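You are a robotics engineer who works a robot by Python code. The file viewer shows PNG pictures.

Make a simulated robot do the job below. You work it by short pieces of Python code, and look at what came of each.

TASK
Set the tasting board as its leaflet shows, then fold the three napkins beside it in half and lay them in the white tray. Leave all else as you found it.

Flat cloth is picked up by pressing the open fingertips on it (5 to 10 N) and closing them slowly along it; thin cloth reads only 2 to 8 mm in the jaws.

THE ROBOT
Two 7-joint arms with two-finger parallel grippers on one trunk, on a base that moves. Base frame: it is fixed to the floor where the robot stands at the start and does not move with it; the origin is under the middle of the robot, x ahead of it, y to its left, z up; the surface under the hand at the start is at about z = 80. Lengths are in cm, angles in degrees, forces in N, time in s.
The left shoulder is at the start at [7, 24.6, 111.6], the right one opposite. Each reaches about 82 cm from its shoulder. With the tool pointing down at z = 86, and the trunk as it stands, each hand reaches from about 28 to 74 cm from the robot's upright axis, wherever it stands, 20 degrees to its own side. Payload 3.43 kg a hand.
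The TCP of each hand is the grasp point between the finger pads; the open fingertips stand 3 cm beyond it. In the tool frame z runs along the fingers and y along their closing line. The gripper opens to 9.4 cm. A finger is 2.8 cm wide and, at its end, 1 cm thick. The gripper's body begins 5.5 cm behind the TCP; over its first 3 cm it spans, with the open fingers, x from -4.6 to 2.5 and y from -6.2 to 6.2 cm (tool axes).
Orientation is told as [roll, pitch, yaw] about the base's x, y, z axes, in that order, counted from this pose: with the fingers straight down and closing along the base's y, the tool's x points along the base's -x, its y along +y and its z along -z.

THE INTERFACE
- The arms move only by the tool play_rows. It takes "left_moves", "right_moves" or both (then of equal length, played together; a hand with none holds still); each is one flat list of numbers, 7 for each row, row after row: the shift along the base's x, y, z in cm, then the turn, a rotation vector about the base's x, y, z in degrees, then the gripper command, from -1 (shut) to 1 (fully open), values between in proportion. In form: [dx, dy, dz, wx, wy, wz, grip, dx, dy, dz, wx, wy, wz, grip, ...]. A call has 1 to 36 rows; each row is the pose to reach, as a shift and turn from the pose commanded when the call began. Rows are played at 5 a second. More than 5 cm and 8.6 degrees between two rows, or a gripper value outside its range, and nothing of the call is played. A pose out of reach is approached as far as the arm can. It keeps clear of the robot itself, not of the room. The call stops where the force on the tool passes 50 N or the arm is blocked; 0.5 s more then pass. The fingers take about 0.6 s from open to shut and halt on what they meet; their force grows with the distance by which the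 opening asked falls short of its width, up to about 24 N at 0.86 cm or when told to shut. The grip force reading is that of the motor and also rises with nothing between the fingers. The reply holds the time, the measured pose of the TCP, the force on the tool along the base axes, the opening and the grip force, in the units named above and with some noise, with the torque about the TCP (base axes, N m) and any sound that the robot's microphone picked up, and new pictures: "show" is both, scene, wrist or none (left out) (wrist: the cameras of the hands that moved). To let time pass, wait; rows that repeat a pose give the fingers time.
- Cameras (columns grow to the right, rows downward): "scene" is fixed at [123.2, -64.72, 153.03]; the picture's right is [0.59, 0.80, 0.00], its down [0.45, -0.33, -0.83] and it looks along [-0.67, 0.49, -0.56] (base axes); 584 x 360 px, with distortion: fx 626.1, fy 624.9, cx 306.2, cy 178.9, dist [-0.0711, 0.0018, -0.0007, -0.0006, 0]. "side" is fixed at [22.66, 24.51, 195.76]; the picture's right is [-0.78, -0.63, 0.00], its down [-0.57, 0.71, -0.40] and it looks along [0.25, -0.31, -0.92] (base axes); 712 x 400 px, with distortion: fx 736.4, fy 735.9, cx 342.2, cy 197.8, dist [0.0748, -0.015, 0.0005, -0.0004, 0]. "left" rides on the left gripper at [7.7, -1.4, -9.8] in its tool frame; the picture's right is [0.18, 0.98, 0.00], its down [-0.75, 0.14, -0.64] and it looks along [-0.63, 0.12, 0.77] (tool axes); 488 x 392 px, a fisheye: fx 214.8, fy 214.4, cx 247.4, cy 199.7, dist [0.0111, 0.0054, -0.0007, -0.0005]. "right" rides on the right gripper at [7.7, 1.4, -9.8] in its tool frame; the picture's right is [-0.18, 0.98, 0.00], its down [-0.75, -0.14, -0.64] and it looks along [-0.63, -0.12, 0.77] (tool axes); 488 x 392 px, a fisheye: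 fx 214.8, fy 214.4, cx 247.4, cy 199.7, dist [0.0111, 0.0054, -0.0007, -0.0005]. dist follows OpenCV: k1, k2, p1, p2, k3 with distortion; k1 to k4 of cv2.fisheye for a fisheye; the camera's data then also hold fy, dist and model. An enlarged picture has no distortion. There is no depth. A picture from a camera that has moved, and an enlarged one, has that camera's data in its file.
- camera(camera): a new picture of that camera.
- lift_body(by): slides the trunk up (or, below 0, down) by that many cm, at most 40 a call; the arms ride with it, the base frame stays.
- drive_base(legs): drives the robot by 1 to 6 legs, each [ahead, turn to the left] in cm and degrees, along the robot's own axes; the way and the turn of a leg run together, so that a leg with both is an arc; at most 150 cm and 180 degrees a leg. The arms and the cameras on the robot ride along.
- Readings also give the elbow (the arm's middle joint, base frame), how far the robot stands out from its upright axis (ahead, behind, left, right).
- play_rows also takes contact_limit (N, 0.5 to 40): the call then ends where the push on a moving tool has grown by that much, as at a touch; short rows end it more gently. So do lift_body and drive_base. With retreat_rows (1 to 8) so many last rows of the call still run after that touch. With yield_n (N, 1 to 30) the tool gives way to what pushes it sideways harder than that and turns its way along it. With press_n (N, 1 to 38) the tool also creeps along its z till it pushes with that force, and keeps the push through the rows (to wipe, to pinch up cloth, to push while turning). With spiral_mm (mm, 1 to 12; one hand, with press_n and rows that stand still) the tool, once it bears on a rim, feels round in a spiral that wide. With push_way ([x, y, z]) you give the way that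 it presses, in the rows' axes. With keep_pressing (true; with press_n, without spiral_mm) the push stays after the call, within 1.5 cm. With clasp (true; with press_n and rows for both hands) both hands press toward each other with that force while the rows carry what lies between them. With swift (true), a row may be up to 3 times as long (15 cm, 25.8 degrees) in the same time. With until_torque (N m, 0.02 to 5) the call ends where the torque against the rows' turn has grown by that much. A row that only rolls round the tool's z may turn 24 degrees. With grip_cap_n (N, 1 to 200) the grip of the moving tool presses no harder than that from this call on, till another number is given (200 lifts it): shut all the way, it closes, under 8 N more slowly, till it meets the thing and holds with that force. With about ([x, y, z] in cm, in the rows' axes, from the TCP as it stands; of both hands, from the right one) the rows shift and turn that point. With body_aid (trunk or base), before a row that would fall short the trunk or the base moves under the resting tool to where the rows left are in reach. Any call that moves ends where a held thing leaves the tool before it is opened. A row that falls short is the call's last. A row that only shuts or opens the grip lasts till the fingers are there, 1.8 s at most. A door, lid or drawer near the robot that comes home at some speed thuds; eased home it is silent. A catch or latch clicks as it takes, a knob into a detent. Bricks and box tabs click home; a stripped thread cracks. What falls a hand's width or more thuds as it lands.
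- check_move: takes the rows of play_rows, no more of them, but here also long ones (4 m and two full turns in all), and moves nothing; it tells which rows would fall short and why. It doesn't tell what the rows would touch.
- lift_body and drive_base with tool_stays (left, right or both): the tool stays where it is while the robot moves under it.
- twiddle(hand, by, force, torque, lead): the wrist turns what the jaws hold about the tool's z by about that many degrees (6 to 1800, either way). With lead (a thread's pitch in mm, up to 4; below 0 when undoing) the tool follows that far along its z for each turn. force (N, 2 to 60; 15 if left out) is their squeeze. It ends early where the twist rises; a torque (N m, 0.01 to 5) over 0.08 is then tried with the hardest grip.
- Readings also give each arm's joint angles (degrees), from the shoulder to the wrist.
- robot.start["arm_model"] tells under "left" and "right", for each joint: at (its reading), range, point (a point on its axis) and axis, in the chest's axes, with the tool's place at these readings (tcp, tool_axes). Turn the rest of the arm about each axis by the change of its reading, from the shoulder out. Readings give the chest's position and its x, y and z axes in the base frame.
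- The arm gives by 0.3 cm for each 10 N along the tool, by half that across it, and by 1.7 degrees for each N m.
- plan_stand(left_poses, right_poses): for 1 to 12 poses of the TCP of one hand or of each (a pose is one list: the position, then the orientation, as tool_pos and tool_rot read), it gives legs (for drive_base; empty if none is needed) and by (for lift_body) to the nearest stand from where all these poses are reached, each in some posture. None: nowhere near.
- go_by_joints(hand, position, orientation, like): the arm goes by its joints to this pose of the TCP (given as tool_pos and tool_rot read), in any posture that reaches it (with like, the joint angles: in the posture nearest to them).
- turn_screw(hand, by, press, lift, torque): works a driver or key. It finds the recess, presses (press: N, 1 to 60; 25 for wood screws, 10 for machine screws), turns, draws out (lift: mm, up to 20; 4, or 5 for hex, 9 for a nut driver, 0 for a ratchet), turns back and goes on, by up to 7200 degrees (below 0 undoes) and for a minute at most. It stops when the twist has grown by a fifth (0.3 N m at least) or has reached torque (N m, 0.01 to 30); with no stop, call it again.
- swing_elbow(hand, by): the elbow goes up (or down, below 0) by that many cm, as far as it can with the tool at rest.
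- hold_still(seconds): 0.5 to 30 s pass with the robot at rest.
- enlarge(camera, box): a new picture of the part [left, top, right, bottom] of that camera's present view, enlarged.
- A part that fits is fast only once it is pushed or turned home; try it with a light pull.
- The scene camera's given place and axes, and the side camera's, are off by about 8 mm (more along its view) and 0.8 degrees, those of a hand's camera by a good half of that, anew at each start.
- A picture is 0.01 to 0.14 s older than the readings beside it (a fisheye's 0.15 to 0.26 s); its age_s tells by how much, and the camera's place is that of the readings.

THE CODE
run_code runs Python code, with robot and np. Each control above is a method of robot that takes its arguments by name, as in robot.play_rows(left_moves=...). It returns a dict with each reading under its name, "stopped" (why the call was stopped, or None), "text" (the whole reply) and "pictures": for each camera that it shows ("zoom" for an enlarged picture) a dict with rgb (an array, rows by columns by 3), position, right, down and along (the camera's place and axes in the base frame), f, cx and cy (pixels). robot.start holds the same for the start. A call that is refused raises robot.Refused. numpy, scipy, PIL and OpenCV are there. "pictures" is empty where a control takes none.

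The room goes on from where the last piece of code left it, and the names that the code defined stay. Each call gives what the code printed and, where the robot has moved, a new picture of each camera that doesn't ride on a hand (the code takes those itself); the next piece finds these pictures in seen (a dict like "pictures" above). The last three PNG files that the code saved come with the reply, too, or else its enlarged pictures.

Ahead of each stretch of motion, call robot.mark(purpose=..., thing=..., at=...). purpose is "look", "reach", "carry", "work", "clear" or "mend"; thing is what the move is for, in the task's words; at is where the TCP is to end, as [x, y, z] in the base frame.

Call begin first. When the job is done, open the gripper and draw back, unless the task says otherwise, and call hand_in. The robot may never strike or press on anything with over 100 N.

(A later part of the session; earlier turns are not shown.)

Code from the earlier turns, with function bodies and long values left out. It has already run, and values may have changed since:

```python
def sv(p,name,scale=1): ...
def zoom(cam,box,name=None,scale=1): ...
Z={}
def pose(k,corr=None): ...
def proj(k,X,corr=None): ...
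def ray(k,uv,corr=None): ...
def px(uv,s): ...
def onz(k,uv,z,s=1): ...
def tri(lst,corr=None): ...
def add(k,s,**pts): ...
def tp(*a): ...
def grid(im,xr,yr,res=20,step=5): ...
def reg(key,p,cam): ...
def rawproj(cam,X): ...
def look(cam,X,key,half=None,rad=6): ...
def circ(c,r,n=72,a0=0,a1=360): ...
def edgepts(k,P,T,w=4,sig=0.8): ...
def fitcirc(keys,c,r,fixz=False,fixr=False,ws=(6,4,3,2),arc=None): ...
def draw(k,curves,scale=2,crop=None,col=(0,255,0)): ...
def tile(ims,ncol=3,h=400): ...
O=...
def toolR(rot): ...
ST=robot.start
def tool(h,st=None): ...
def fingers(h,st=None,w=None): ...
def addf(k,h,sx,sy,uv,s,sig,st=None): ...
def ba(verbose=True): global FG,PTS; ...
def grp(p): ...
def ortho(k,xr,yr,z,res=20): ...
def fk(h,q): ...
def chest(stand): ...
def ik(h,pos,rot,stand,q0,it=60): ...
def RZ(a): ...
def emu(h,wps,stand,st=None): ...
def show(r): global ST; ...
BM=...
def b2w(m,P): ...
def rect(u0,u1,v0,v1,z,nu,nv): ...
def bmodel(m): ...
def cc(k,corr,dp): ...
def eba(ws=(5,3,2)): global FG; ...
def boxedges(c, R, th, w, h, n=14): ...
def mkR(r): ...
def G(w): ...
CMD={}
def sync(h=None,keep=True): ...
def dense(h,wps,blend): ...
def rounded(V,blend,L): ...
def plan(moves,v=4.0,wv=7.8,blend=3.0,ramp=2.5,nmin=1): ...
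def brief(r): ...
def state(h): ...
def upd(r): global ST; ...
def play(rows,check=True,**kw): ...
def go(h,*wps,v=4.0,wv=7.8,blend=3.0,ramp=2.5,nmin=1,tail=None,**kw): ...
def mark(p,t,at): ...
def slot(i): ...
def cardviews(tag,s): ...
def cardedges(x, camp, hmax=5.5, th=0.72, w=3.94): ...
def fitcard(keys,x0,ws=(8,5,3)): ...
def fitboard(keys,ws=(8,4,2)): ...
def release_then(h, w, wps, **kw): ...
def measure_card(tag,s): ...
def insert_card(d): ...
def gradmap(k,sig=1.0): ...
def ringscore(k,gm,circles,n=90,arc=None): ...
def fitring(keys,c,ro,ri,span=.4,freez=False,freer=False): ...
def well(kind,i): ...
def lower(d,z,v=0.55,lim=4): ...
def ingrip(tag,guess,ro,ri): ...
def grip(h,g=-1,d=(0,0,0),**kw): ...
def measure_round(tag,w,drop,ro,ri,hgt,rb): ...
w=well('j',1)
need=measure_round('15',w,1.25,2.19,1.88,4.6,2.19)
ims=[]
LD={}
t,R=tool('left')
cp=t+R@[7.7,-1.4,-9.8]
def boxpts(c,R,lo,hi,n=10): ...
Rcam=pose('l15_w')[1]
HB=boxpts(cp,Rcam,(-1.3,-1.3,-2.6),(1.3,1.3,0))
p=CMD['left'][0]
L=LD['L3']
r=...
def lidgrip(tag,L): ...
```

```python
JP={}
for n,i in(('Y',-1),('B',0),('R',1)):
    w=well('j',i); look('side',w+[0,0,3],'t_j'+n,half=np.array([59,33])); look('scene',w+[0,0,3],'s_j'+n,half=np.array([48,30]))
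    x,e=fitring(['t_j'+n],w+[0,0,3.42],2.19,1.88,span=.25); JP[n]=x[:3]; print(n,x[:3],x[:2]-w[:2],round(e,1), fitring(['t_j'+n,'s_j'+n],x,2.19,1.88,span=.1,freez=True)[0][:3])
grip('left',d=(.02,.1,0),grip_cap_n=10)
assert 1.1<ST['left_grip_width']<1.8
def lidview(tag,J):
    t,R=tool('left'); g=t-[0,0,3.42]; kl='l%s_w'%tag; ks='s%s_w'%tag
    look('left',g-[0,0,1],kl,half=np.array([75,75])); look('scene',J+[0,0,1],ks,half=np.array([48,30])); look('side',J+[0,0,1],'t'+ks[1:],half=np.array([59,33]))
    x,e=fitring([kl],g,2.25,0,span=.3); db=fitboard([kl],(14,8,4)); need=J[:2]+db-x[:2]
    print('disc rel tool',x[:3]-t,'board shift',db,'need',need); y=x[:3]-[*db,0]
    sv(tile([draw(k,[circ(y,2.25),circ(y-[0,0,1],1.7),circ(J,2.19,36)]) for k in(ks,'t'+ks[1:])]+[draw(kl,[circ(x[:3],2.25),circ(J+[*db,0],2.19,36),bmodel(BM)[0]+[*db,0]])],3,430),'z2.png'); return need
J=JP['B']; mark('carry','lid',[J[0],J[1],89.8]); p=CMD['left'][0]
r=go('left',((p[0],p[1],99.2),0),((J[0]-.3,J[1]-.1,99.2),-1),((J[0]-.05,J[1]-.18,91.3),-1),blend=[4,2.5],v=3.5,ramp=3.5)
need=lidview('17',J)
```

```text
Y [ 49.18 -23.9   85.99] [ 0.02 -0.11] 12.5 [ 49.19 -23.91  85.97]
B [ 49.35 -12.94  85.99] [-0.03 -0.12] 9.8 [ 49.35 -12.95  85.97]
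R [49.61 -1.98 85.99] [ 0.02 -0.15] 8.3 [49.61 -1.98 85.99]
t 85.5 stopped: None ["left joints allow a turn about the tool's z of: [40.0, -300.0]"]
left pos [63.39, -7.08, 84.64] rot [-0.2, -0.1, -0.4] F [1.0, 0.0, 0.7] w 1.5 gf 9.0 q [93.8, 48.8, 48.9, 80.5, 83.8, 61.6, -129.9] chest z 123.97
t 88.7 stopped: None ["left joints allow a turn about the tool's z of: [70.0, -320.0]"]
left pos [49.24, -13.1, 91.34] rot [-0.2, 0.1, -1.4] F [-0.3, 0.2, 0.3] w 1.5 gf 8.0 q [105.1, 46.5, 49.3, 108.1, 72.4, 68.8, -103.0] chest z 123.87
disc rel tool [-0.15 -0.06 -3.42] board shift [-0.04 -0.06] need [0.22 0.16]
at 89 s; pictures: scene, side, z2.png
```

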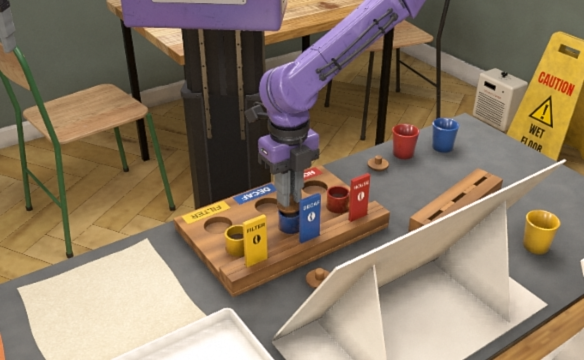

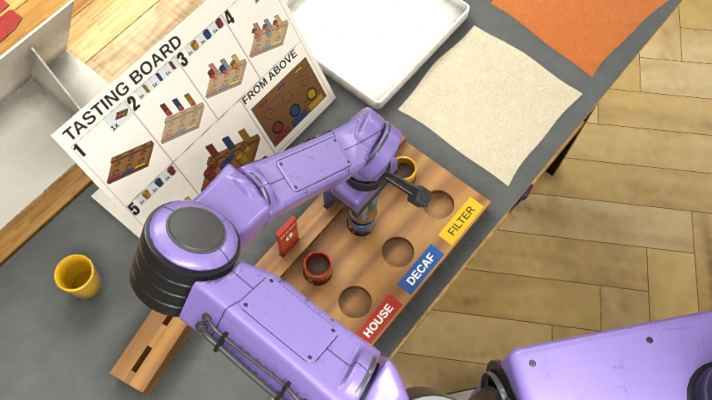

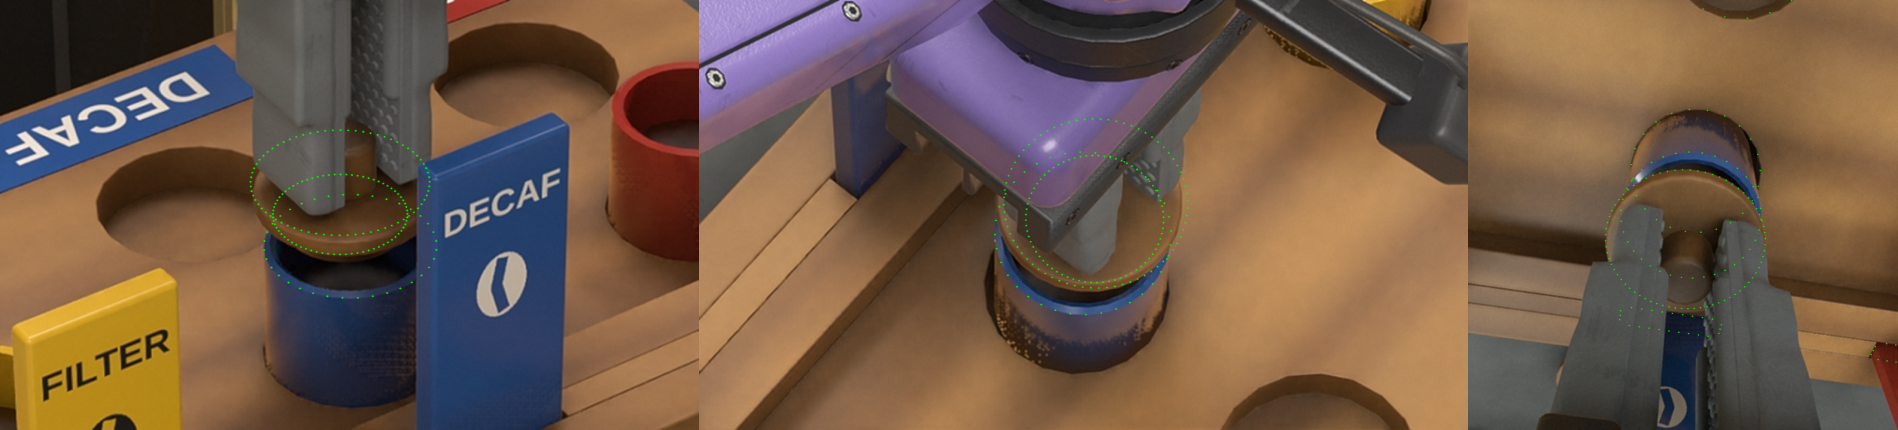

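```python
def fitlid(keys,g,span=.35):
    gm={k:gradmap(k,1.2) for k in keys}; best=[]
    def f(x):
        sc=0
        for k in keys:
            cp=pose(k)[0]; a=np.degrees(np.arctan2(cp[1]-g[1],cp[0]-g[0]))
            sc+=ringscore(k,gm[k],[((x[0],x[1],g[2]),2.26,(a-70,a+70)),((x[0],x[1],g[2]-.42),2.27,(a-60,a+60))],n=50)
        return -sc
    gr=np.arange(-span,span+.01,.03); b=min((f(g[:2]+[u,v]),u,v) for u in gr for v in gr)
    return np.r_[g[:2]+b[1:],g[2]]
t,R=tool('left'); g=t-[0,0,3.45]
x=fitlid(['l17_w'],g); y=fitlid(['s17_w','t17_w'],g); print(x-t,y-t,y,J)
ims=[]
for k,c in(('l17_w',x),('s17_w',y),('t17_w',y)):
    im=draw(k,[circ(c,2.26,48),circ(c-[0,0,.42],2.27,48)],3); u=(proj(k,c)[0]*3).astype(int); ims.append(np.pad(im,((400,400),(400,400),(0,0)))[u[1]+100:u[1]+700,u[0]+100:u[0]+700])
sv(tile(ims,3,560),'z1.png')
```

```text
[ 0.04 -0.02 -3.45] [ 0.1   0.04 -3.45] [ 49.34 -13.06  87.89] [ 49.35 -12.94  85.99]
at 89 s; pictures: z1.png
```

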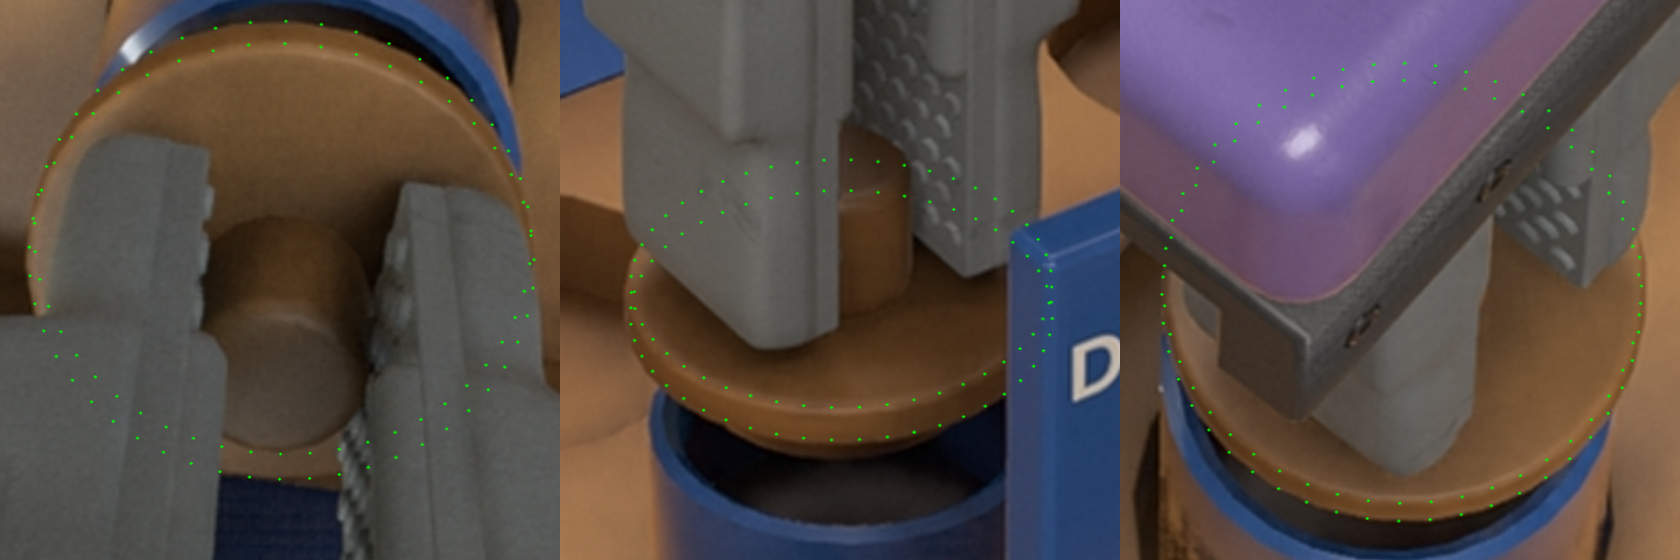

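```python
r=lower([.02,.12],89.5,v=.4,lim=3.5)
look('scene',J+[0,0,1],'s18',half=np.array([48,30])); sv(Z['s18'],'z1.png',1.5)
```

```text
t 90.5 stopped: stopped in row 6 (left hand): the force on the tool changed by as much as was asked; the commanded pose now lies on the row's line, as far along as the tool got ["left joints allow a turn about the tool's z of: [70.0, -320.0]", "stopped in row 6 (left hand): the force on the tool changed by as much as was asked; the commanded pose now lies on the row's line, as far along as the tool got"]
left pos [49.3, -13.04, 89.92] rot [-0.2, 0.1, -1.3] F [0.0, -0.1, 0.8] w 1.5 gf 8.8 q [103.2, 45.8, 49.0, 106.9, 71.9, 67.1, -102.2] chest z 123.87
at 91 s; pictures: scene, side, z1.png
```

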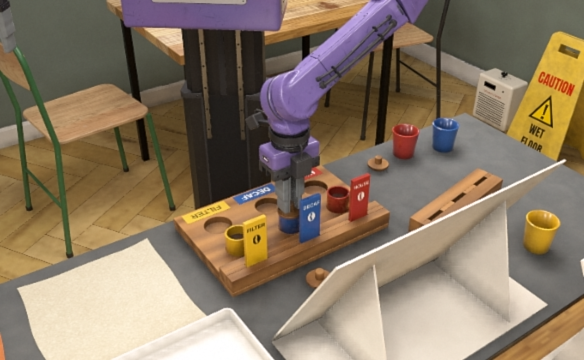

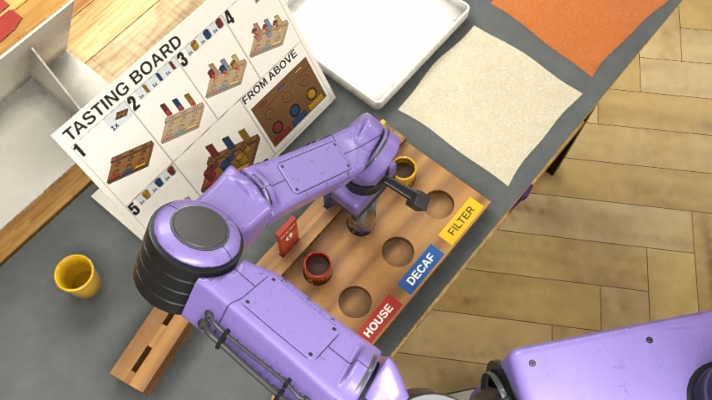

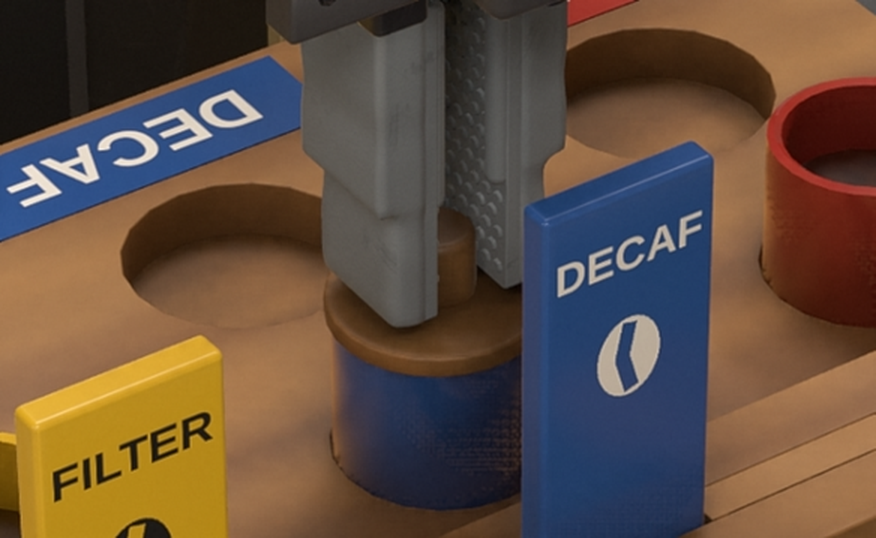

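```python
p=CMD['left'][0]; L=LD['L2']
mark('clear','lid',[p[0],p[1],93])
r=release_then('left',3.4,[((p[0],p[1],93),None)],v=3,ramp=1.5)
mark('reach','lid',[L[0],L[1],84.6])
r=go('left',((p[0],p[1],98.8),0),((L[0]-.05,L[1]-.08,98.8),0),((L[0]-.05,L[1]-.08,84.6),0),blend=[3,3.5],v=3.5,ramp=3)
d=lidgrip('19',L)
```

```text
t 92.2 stopped: None ["left joints allow a turn about the tool's z of: [70.0, -290.0]"]
left pos [49.27, -12.98, 92.99] rot [-0.2, 0.1, -1.3] F [0.0, -0.7, -0.2] w 3.39 gf 0.0 q [107.6, 47.4, 49.3, 109.5, 73.3, 70.7, -104.1] chest z 123.87
t 95.1 stopped: None ["left joints allow a turn about the tool's z of: [40.0, -300.0]"]
left pos [62.32, -16.04, 84.6] rot [0.1, -0.1, 0.0] F [0.3, -0.8, 0.0] w 3.39 gf 0.1 q [89.2, 34.1, 53.5, 68.1, 86.9, 65.5, -128.4] chest z 123.87
disc [ 62.37 -16.14  81.15] 2.7 rel [ 0.05 -0.1  -3.45]
at 95 s; pictures: scene, side, z2.png
```

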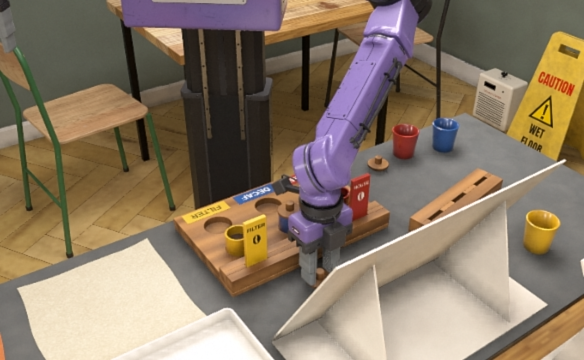

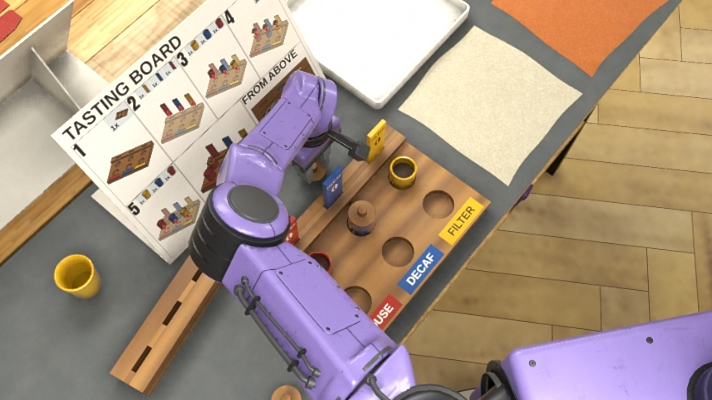

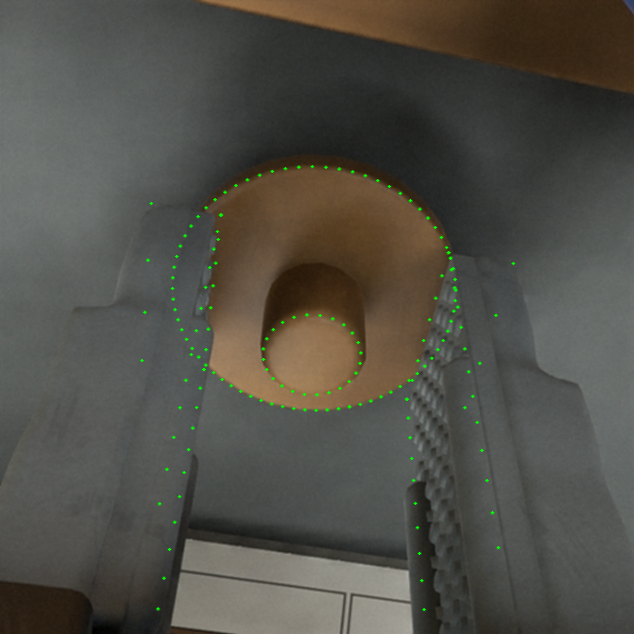

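```python
def lidview(tag,J):
    t,R=tool('left'); g=t-[0,0,3.45]; kl='l%s_w'%tag; ks='s%s_w'%tag; kt='t%s_w'%tag
    look('left',g-[0,0,1],kl,half=np.array([75,75])); look('scene',J+[0,0,1],ks,half=np.array([48,30])); look('side',J+[0,0,1],kt,half=np.array([59,33]))
    x=fitlid([kl],g); y=fitlid([ks,kt],g); db=fitboard([kl],(14,8,4)); n1=J[:2]+db-x[:2]; n2=J[:2]-y[:2]
    print('disc rel tool',x-t,'board shift',db,'need',n1,n2); ims=[]
    for k,c,j in((kl,x,J+[*db,0]),(ks,y,J),(kt,y,J)):
        im=draw(k,[circ(c,2.26,48),circ(c-[0,0,.42],2.27,48),circ(j,2.19,24)],3); u=(proj(k,c-[0,0,.7])[0]*3).astype(int); ims.append(np.pad(im,((400,400),(400,400),(0,0)))[u[1]+100:u[1]+700,u[0]+100:u[0]+700])
    sv(tile(ims,3,480),'z1.png'); return (n1+n2)/2
grip('left',d=(.03,-.06,0),grip_cap_n=10)
assert 1.1<ST['left_grip_width']<1.8
J=JP['Y']; mark('carry','lid',[J[0],J[1],89.9]); p=CMD['left'][0]
r=go('left',((p[0],p[1],99.2),0),((J[0]-.3,J[1]-.1,99.2),-1),((J[0]-.04,J[1]-.1,91.3),-1),blend=[4,2.5],v=3.5,ramp=3.5)
need=lidview('20',J)
```

```text
t 96.5 stopped: None ["left joints allow a turn about the tool's z of: [40.0, -300.0]"]
left pos [62.41, -16.09, 84.59] rot [0.1, -0.1, 0.0] F [0.2, -0.4, -0.3] w 1.5 gf 8.7 q [89.1, 33.9, 53.6, 67.7, 87.1, 65.6, -128.6] chest z 123.87
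t 99.9 stopped: None ["left joints allow a turn about the tool's z of: [60.0, -280.0]"]
left pos [49.1, -23.99, 91.27] rot [0.1, -0.4, -0.9] F [-0.1, -0.2, -0.1] w 1.48 gf 8.3 q [99.1, 26.3, 55.2, 87.2, 81.0, 70.9, -105.2] chest z 123.87
disc rel tool [-0.14 -0.02 -3.45] board shift [-0.04 -0.07] need [0.18 0.04] [0.04 0.05]
at 100 s; pictures: scene, side, z1.png
```

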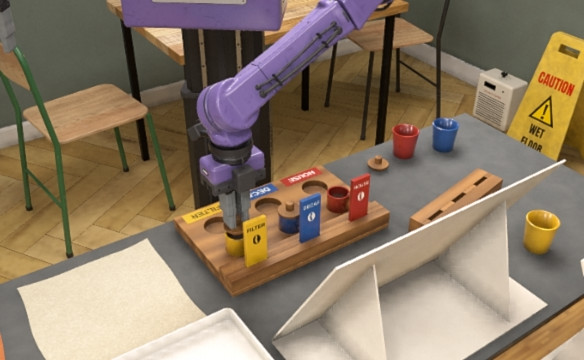

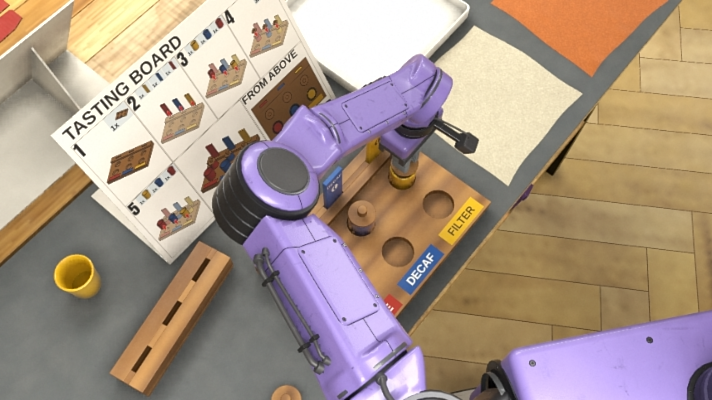

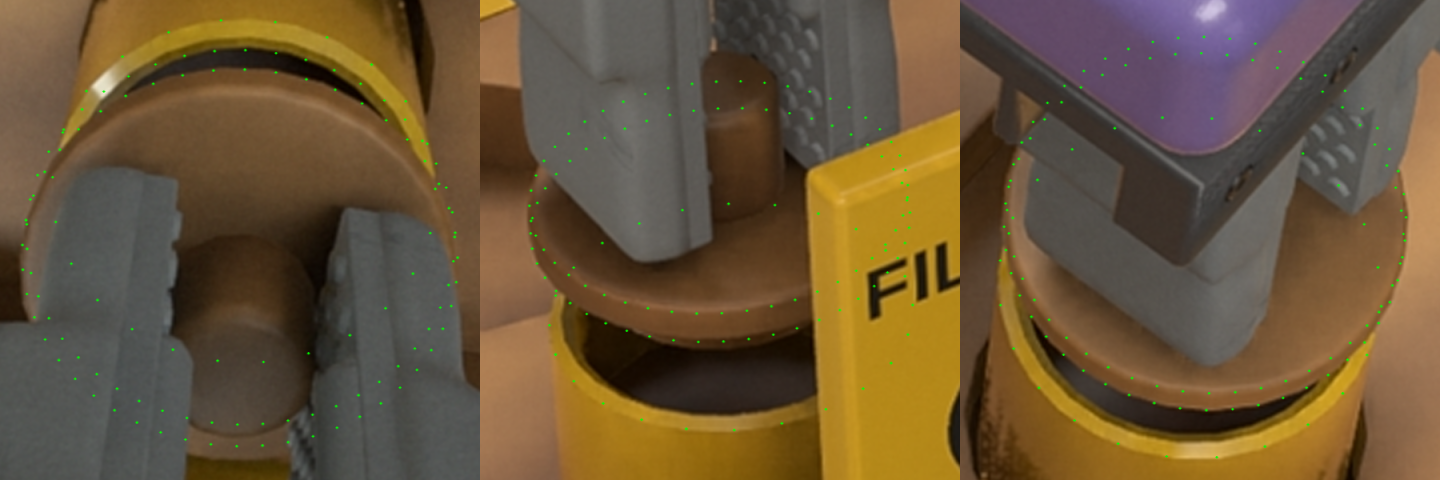

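```python
r=lower([.02,.05],89.5,v=.4,lim=3.5); assert ST['left_tool_pos'][2]<90.1
p=CMD['left'][0]; L=LD['L1']
mark('clear','lid',[p[0],p[1],93])
r=release_then('left',3.4,[((p[0],p[1],93),None)],v=3,ramp=1.5)
mark('reach','lid',[L[0],L[1],84.6])
r=go('left',((48.8,p[1]+4,93.6),0),((47.5,8,93.2),15),((L[0]+.5,L[1]-.2,87.5),25),((L[0]-.05,L[1]-.1,84.6),25),blend=[2,6,2],v=3.8,ramp=3.5)
d=lidgrip('21',L)
```

```text
t 101.8 stopped: stopped in row 6 (left hand): the force on the tool changed by as much as was asked; the commanded pose now lies on the row's line, as far along as the tool got ["left joints allow a turn about the tool's z of: [60.0, -280.0]", "stopped in row 6 (left hand): the force on the tool changed by as much as was asked; the commanded pose now lies on the row's line, as far along as the tool got"]
left pos [49.1, -23.89, 89.86] rot [0.1, -0.4, -0.9] F [-0.3, -0.8, 0.3] w 1.48 gf 8.5 q [97.4, 25.9, 54.9, 86.1, 80.6, 69.5, -104.7] chest z 123.87
t 103.3 stopped: None ["left joints allow a turn about the tool's z of: [60.0, -280.0]"]
left pos [49.17, -23.94, 93.01] rot [0.1, -0.4, -0.9] F [-0.4, -0.4, -0.3] w 3.38 gf 0.1 q [101.2, 27.2, 55.5, 88.5, 81.5, 72.5, -105.8] chest z 123.87
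t 106.8 stopped: None ["left joints allow a turn about the tool's z of: [80.0, -310.0]"]
left pos [40.61, 16.41, 84.59] rot [-0.1, 0.1, 25.1] F [0.4, -0.6, 0.0] w 3.38 gf 0.0 q [108.5, 131.8, 31.1, 138.0, 21.9, 85.8, -120.3] chest z 123.87
disc [40.52 16.48 81.15] 2.4 rel [-0.09  0.07 -3.44]
at 107 s; pictures: scene, side, z2.png
```

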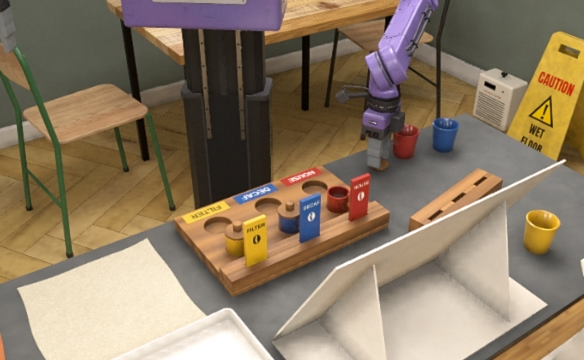

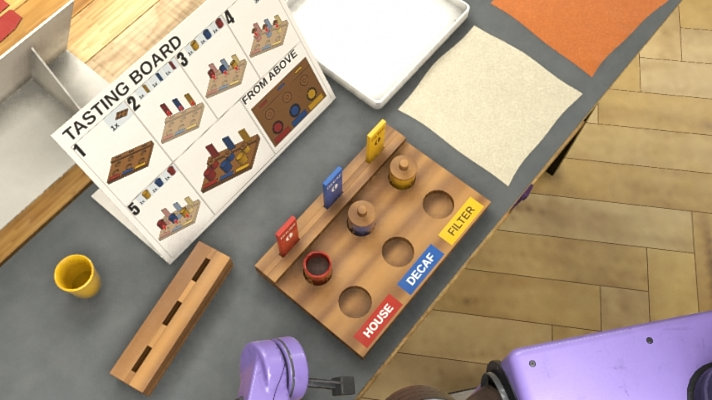

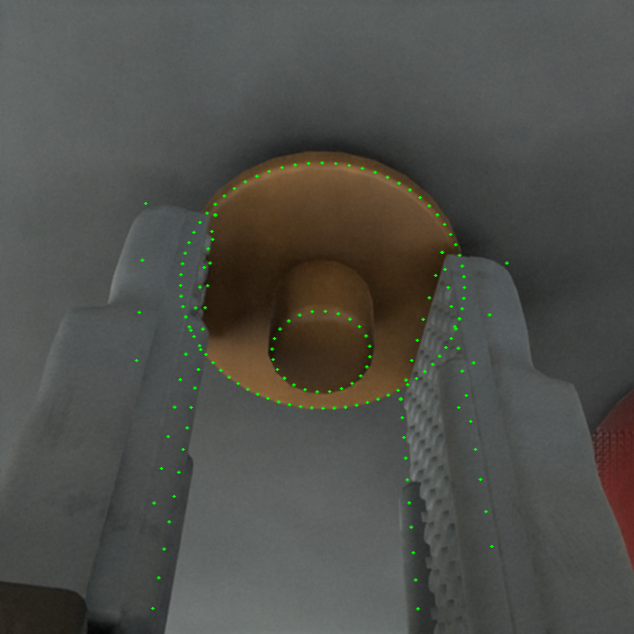

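```python
grip('left',d=(-.05,.05,0),grip_cap_n=10)
assert 1.1<ST['left_grip_width']<1.8
J=JP['R']; mark('carry','lid',[J[0],J[1],89.9]); p=CMD['left'][0]
r=go('left',((p[0]+.4,p[1]-.1,87.3),25),((47.5,8,92.8),10),((J[0]-.2,J[1]+1,92.8),-1),((J[0]-.03,J[1]-.06,91.3),-1),blend=[2,4,2],v=3.2,ramp=3.5)
need=lidview('22',J)
```

```text
t 108.2 stopped: None ["left joints allow a turn about the tool's z of: [80.0, -310.0]"]
left pos [40.59, 16.47, 84.61] rot [-0.1, 0.2, 25.1] F [-0.1, -0.2, 0.5] w 1.48 gf 8.5 q [108.3, 131.9, 31.3, 138.0, 22.1, 85.7, -120.4] chest z 123.87
t 110.9 stopped: None ["left joints allow a turn about the tool's z of: [70.0, -290.0]"]
left pos [49.62, -2.08, 91.3] rot [0.1, 0.2, -0.8] F [-0.1, -0.3, 0.1] w 1.48 gf 8.1 q [119.2, 66.4, 32.7, 122.0, 64.8, 68.9, -108.5] chest z 123.87
disc rel tool [-0.02 -0.02 -3.45] board shift [-0.07 -0.23] need [-0.06 -0.11] [-0.05  0.06]
at 111 s; pictures: scene, side, z1.png
```

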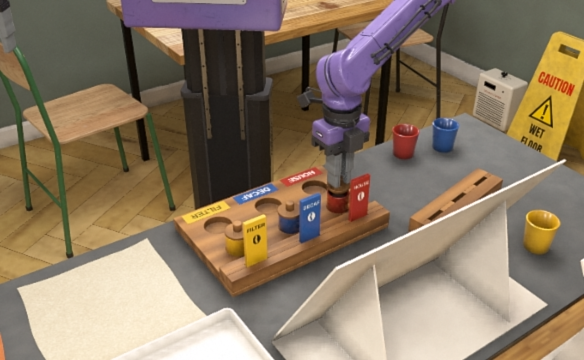

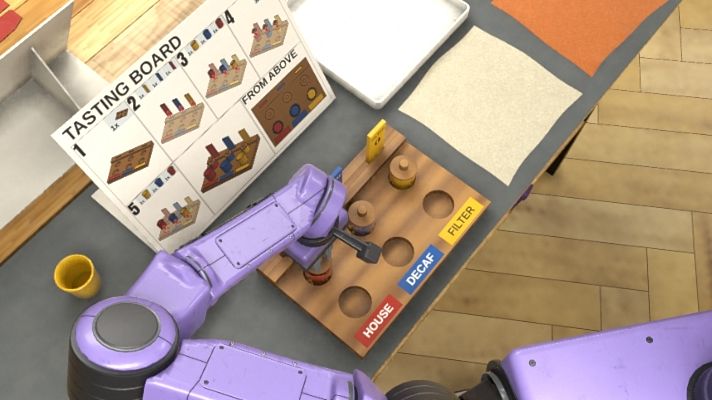

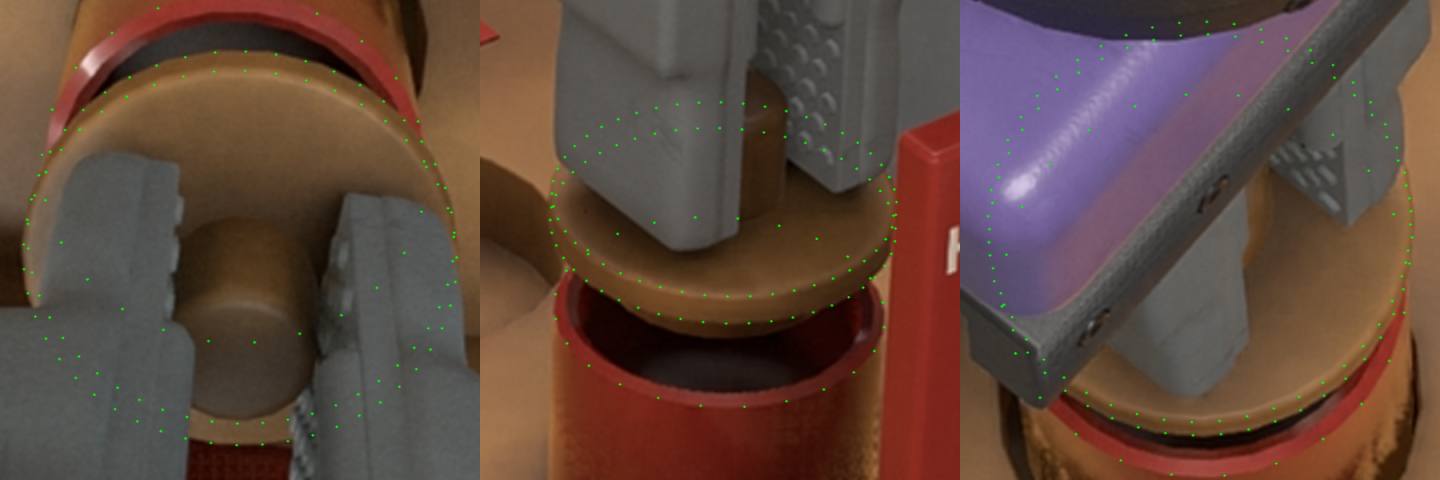

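```python
r=lower([-.05,0],89.5,v=.4,lim=3.5); assert ST['left_tool_pos'][2]<90.1
p=CMD['left'][0]; C=O['CY']
mark('clear','lid',[p[0],p[1],93])
r=release_then('left',3.4,[((p[0],p[1],93),None)],v=3,ramp=1.5)
mark('reach','yellow cup',[C[0],C[1],87.1])
r=go('left',((50.5,10,94),12),((64,20,94),28,G(7)),((C[0]-.08,C[1]-.08,93.5),35,G(8)),((C[0]-.08,C[1]-.08,87.1),35),blend=[5,6,3],v=3.8,ramp=3.5)
def ingrip(tag,guess,ro,ri):
    k='l%s_g'%tag; look('left',guess[:3],k,half=np.array([85,85]))
    x,e=fitring([k],np.array(guess[:3])-[0,0,.05],ro,ri,span=.5,freez=True); t,R=tool('left')
    print('rim',x[:3],round(e,1),'in tool',(x[:3]-t)@R,'base',x[:3]-t); sv(draw(k,[circ(x[:3],ro),circ(x[:3],ri)]+fingers('left'),1.3),'z2.png'); return x[:3]-t
print(fitring(['t_CY','s_CY'],C,2.99,2.72,span=.1,freez=True,freer=True))
d=ingrip('23',C,2.99,2.72)
```

```text
t 112.7 stopped: stopped in row 6 (left hand): the force on the tool changed by as much as was asked; the commanded pose now lies on the row's line, as far along as the tool got ["left joints allow a turn about the tool's z of: [70.0, -280.0]", "stopped in row 6 (left hand): the force on the tool changed by as much as was asked; the commanded pose now lies on the row's line, as far along as the tool got"]
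left pos [49.55, -2.09, 89.89] rot [0.1, 0.3, -0.8] F [-0.2, -0.5, 0.5] w 1.48 gf 8.9 q [116.5, 65.2, 32.9, 120.8, 64.5, 66.3, -106.9] chest z 123.87
t 114.2 stopped: None ["left joints allow a turn about the tool's z of: [60.0, -290.0]"]
left pos [49.56, -2.07, 93.02] rot [0.0, 0.2, -0.8] F [-0.1, -0.3, -0.8] w 3.38 gf 0.1 q [122.8, 67.8, 32.1, 123.5, 65.4, 71.7, -110.3] chest z 123.87
t 117.9 stopped: None ["left joints allow a turn about the tool's z of: [10.0, -340.0]"]
left pos [78.0, 22.5, 87.11] rot [-0.4, -0.1, 34.9] F [0.6, -0.4, 0.2] w 8.0 gf 0.0 q [94.2, 62.8, 33.3, 44.9, 116.3, 66.9, -156.3] chest z 123.82
(array([78.09, 22.6 , 86.3 ,  2.98,  2.65]), np.float64(18.583147763252207))
rim [78.11 22.58 86.04] 7.4 in tool [-0.14  0.01  1.07] base [ 0.11  0.08 -1.07]
at 118 s; pictures: scene, side, z2.png
```

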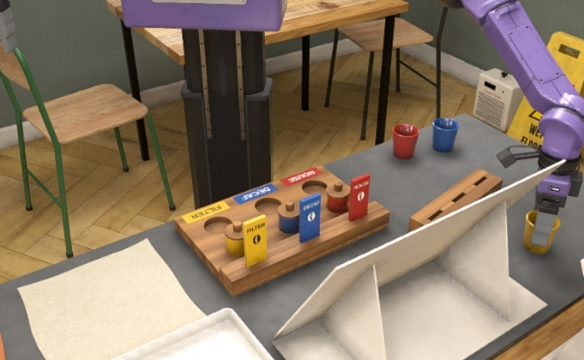

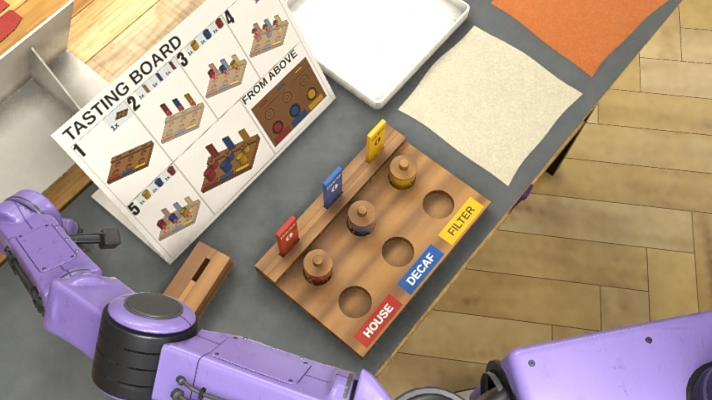

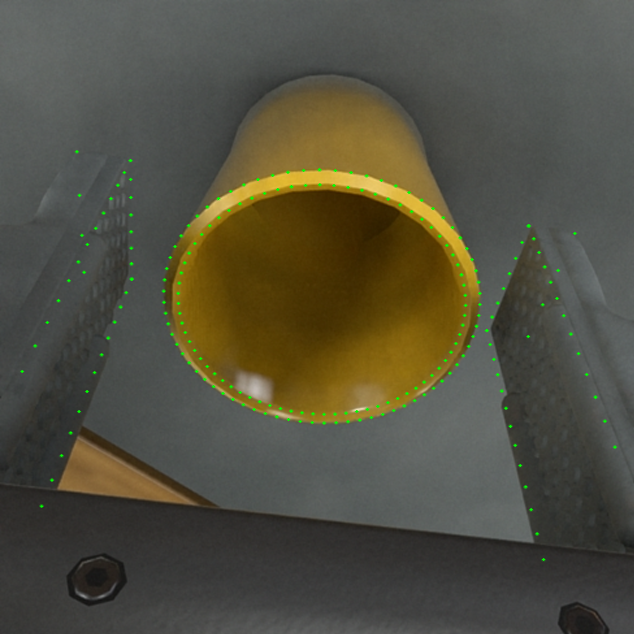

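```python
grip('left',d=(.06,.04,0),grip_cap_n=12)
assert 5.3<ST['left_grip_width']<6.3
w=well('c',-1); mark('carry','yellow cup',[w[0],w[1],88.3]); p=CMD['left'][0]
r=go('left',((p[0]-.3,p[1],93),35),((62,19.5,93),28),((44.3,8,91.8),10),((41.9,-3,91.6),0),((w[0],w[1]+3,91.6),-1),((w[0]-.08,w[1]-.1,90.3),-1),blend=[3,6,5,4,2.5],v=3.5,ramp=3.5)
need=measure_round('24',w,1.0,2.99,2.68,6.0,2.48)
```

```text
t 119.2 stopped: None ["left joints allow a turn about the tool's z of: [10.0, -340.0]"]
left pos [78.08, 22.61, 87.15] rot [-0.1, 0.0, 34.8] F [0.0, -0.4, 1.5] w 5.93 gf 12.2 q [93.4, 62.2, 33.6, 43.7, 116.7, 67.7, -157.1] chest z 123.82
t 124.9 stopped: None ["left joints allow a turn about the tool's z of: [80.0, -330.0]"]
left pos [41.28, -23.71, 90.3] rot [0.0, -0.2, -1.1] F [-0.4, -0.4, -1.1] w 5.93 gf 11.7 q [99.7, 23.5, 54.7, 98.2, 76.5, 68.0, -89.6] chest z 123.88
rim by hand cam [ 41.37 -23.73  89.32] rel tool [ 0.09 -0.02 -0.98] 6.4
board shift in hand cam [-0.03 -0.22] => need [-0.02 -0.13]
at 125 s; pictures: scene, side, z2.png
```

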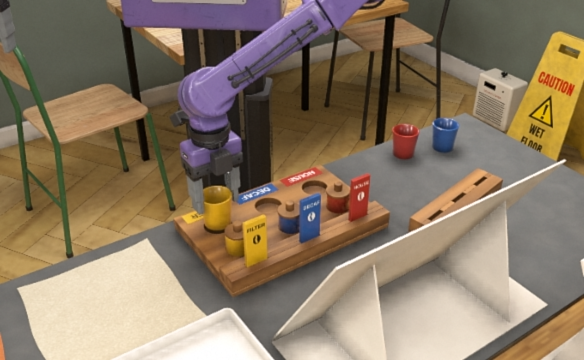

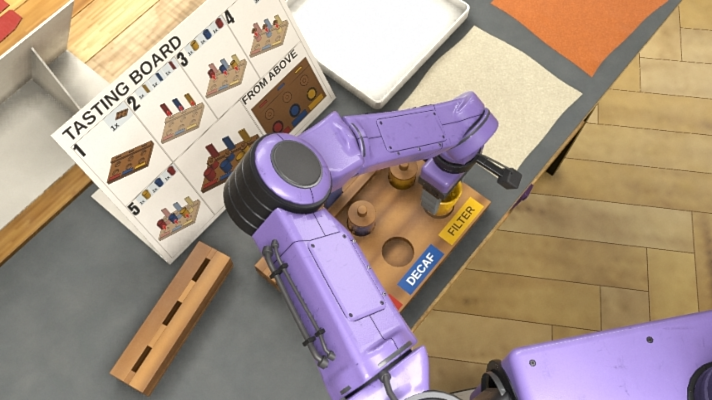

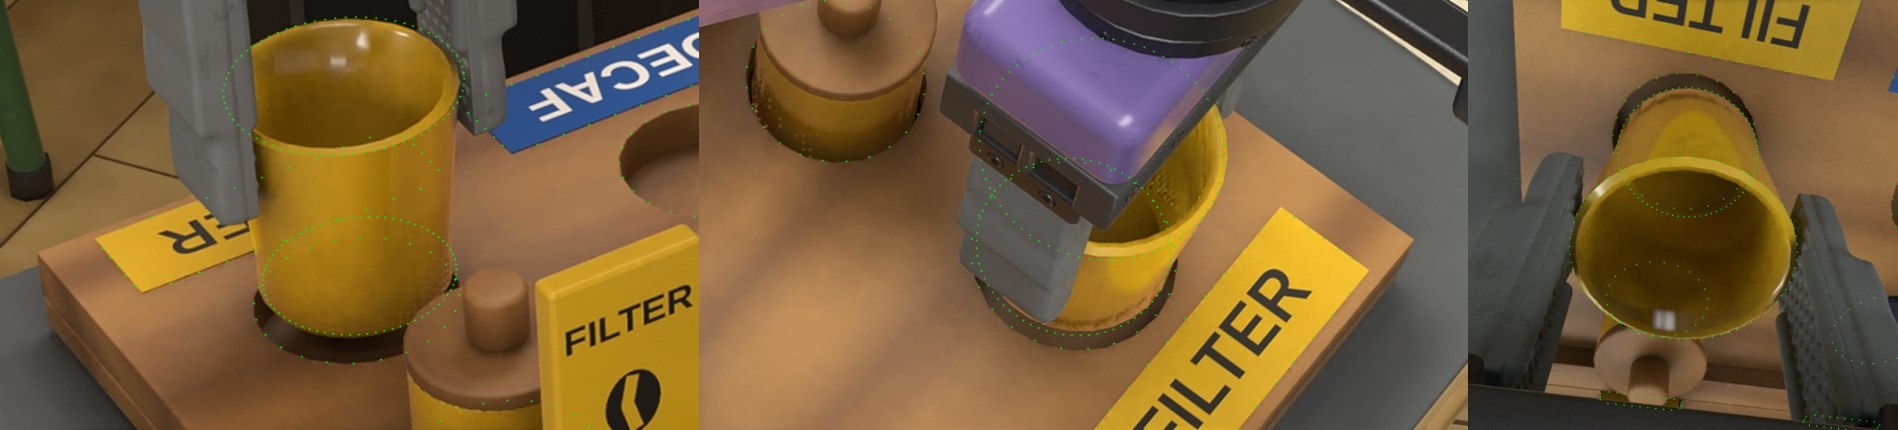

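```python
r=lower([-.01,-.1],87.9,v=.5); assert ST['left_tool_pos'][2]<88.65
p=CMD['left'][0]; C=O['CB']
mark('clear','yellow cup',[p[0],p[1],92])
r=release_then('left',8,[((p[0],p[1],92),None)],v=3,ramp=1.5)
mark('reach','blue cup',[C[0],C[1],87.1])
r=go('left',((43,-5,92.8),3),((47.5,15,92.5),22),((C[0]-.08,C[1]-.08,92.3),40),((C[0]-.08,C[1]-.08,87.1),40),blend=[5,6,2.5],v=3.8,ramp=3.5)
d=ingrip('25',C,2.99,2.68)
```

```text
t 126.8 stopped: stopped in row 6 (left hand): the force on the tool changed by as much as was asked; the commanded pose now lies on the row's line, as far along as the tool got ["left joints allow a turn about the tool's z of: [80.0, -330.0]", "stopped in row 6 (left hand): the force on the tool changed by as much as was asked; the commanded pose now lies on the row's line, as far along as the tool got"]
left pos [41.29, -23.77, 88.33] rot [0.0, -0.2, -1.1] F [-0.1, 0.1, 0.2] w 5.93 gf 11.5 q [97.3, 22.4, 54.0, 96.2, 75.6, 66.3, -88.9] chest z 123.87
t 128.3 stopped: None ["left joints allow a turn about the tool's z of: [80.0, -340.0]"]
left pos [41.32, -23.82, 92.01] rot [-0.1, -0.3, -1.2] F [-0.1, 0.3, -0.5] w 8.03 gf 0.0 q [101.8, 24.1, 55.3, 99.3, 77.6, 69.6, -90.5] chest z 123.87
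t 132.9 stopped: None ["left joints allow a turn about the tool's z of: [50.0, -310.0]"]
left pos [42.7, 34.52, 87.09] rot [-0.1, 0.0, 39.8] F [-0.1, 0.0, 0.0] w 8.03 gf 0.0 q [72.6, 139.3, 60.3, 124.7, 61.0, 57.1, -128.6] chest z 123.94
rim [42.74 34.6  86.08] 6.6 in tool [-0.08  0.04  1.01] base [ 0.04  0.08 -1.01]
at 133 s; pictures: scene, side, z2.png
```

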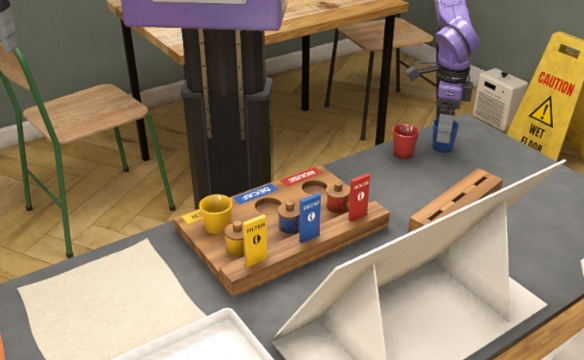

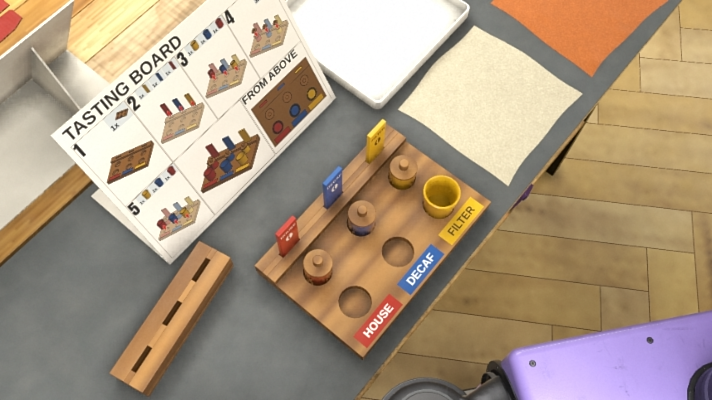

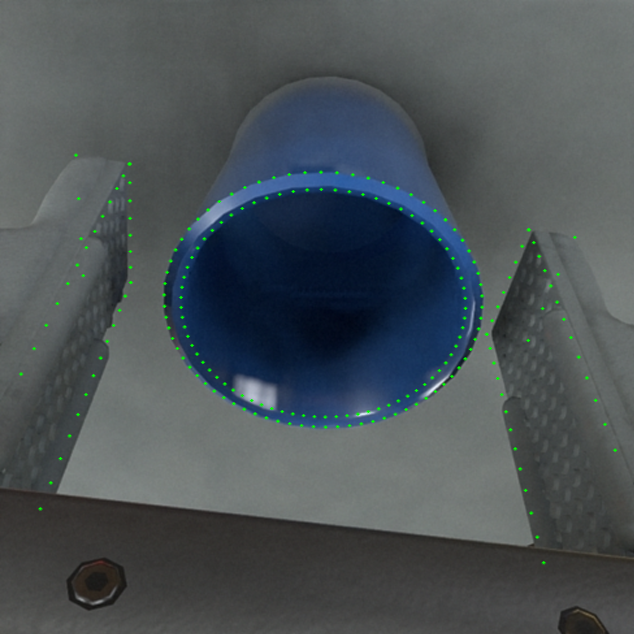

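```python
grip('left',d=(.02,.04,0),grip_cap_n=12)
assert 5.3<ST['left_grip_width']<6.3
w=well('c',0); mark('carry','blue cup',[w[0],w[1],88.3]); p=CMD['left'][0]
r=go('left',((p[0]+.3,p[1],91),40),((49,28.5,91.6),33),((47,15,91.6),20),((42.3,3,91.6),3),((w[0],w[1]+3,91.6),-1),((w[0]-.08,w[1]-.16,90.3),-1),blend=[2.5,4,5,4,2.5],v=3.5,ramp=3.5)
need=measure_round('26',w,1.0,2.99,2.68,6.0,2.48)
```

```text
t 134.3 stopped: None ["left joints allow a turn about the tool's z of: [50.0, -310.0]"]
left pos [42.72, 34.53, 87.06] rot [-0.1, 0.0, 39.8] F [-0.6, 0.1, 0.4] w 5.93 gf 11.4 q [72.7, 139.2, 60.3, 124.6, 61.1, 57.1, -128.7] chest z 123.94
t 138.6 stopped: None ["left joints allow a turn about the tool's z of: [80.0, -320.0]"]
left pos [41.51, -12.84, 90.29] rot [-0.4, 0.1, -1.2] F [0.5, -0.2, -0.9] w 5.93 gf 11.4 q [72.1, 53.2, 83.8, 119.1, 42.7, 92.2, -100.2] chest z 123.81
rim by hand cam [ 41.65 -12.82  89.3 ] rel tool [ 0.14  0.02 -0.99] 6.8
board shift in hand cam [-0.08 -0.17] => need [-0.14 -0.01]
at 139 s; pictures: scene, side, z2.png
```

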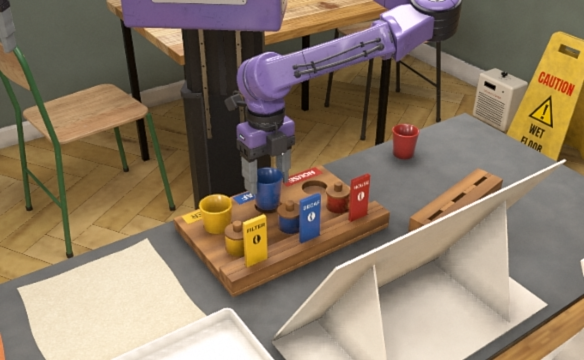

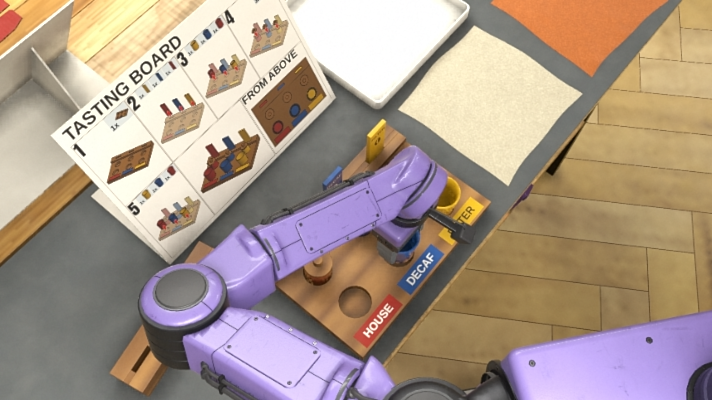

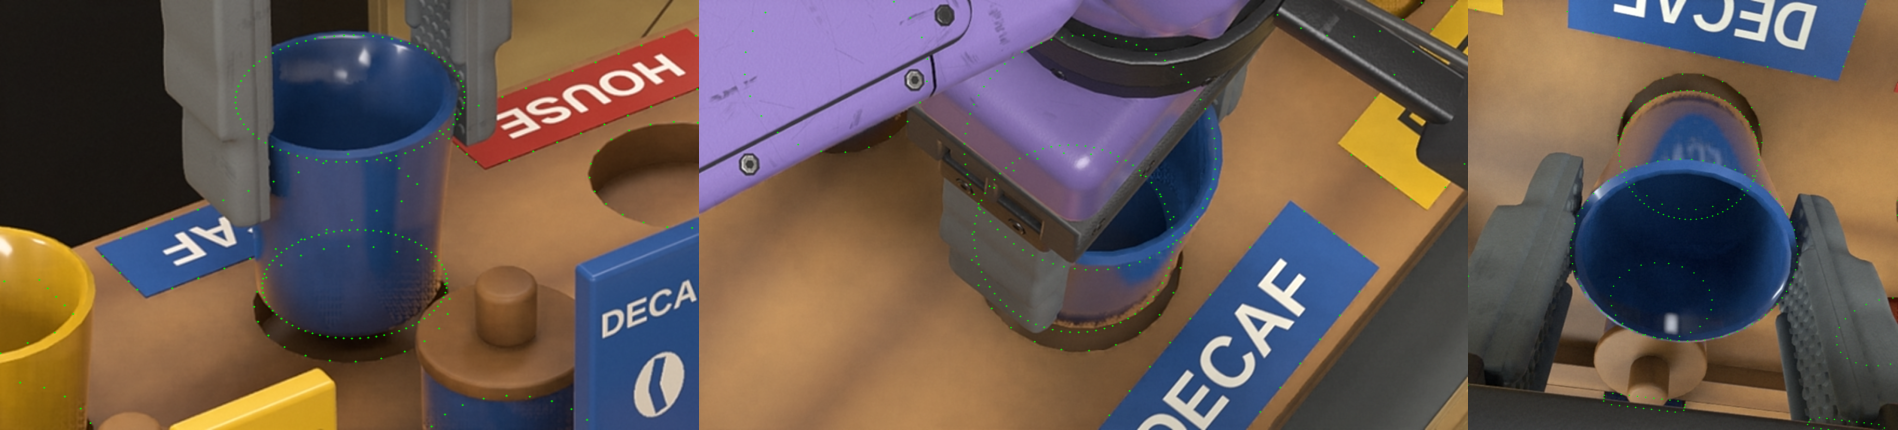

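```python
r=lower([-.12,.02],87.9,v=.5); assert ST['left_tool_pos'][2]<88.65
p=CMD['left'][0]; C=O['CR']
mark('clear','blue cup',[p[0],p[1],91.8])
r=release_then('left',8,[((p[0],p[1],91.8),None)],v=3,ramp=1.5)
mark('reach','red cup',[C[0],C[1],87.1])
r=go('left',((43,2,91.8),5),((45.5,15,91.2),20),((C[0]+1.7,C[1]+.9,90.6),30),((C[0]-.05,C[1]-.05,87.1),30),blend=[5,5,1.2],v=3.5,ramp=4)
d=ingrip('27',C,2.99,2.68)
```

```text
t 140.5 stopped: stopped in row 6 (left hand): the force on the tool changed by as much as was asked; the commanded pose now lies on the row's line, as far along as the tool got ["left joints allow a turn about the tool's z of: [80.0, -320.0]", "stopped in row 6 (left hand): the force on the tool changed by as much as was asked; the commanded pose now lies on the row's line, as far along as the tool got"]
left pos [41.4, -12.76, 88.22] rot [-0.4, 0.1, -1.2] F [-0.7, 0.5, 0.4] w 5.93 gf 11.1 q [70.3, 52.3, 82.4, 117.4, 41.6, 89.5, -99.0] chest z 123.8
t 142.1 stopped: None ["left joints allow a turn about the tool's z of: [80.0, -320.0]"]
left pos [41.36, -12.86, 91.78] rot [-0.5, 0.1, -1.2] F [0.6, 0.3, -0.2] w 8.03 gf 0.1 q [74.7, 53.6, 83.4, 120.6, 44.2, 93.3, -100.1] chest z 123.81
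t 145.7 stopped: None ["left joints allow a turn about the tool's z of: [230.0, -300.0]"]
left pos [39.63, 24.99, 87.12] rot [0.2, 0.1, 29.8] F [0.2, 0.1, 0.0] w 8.03 gf 0.0 q [67.9, 132.0, 59.9, 139.0, 45.6, 57.6, -112.0] chest z 123.89
rim [39.55 25.05 85.91] 6.8 in tool [0.03 0.08 1.21] base [-0.08  0.06 -1.21]
at 146 s; pictures: scene, side, z2.png
```

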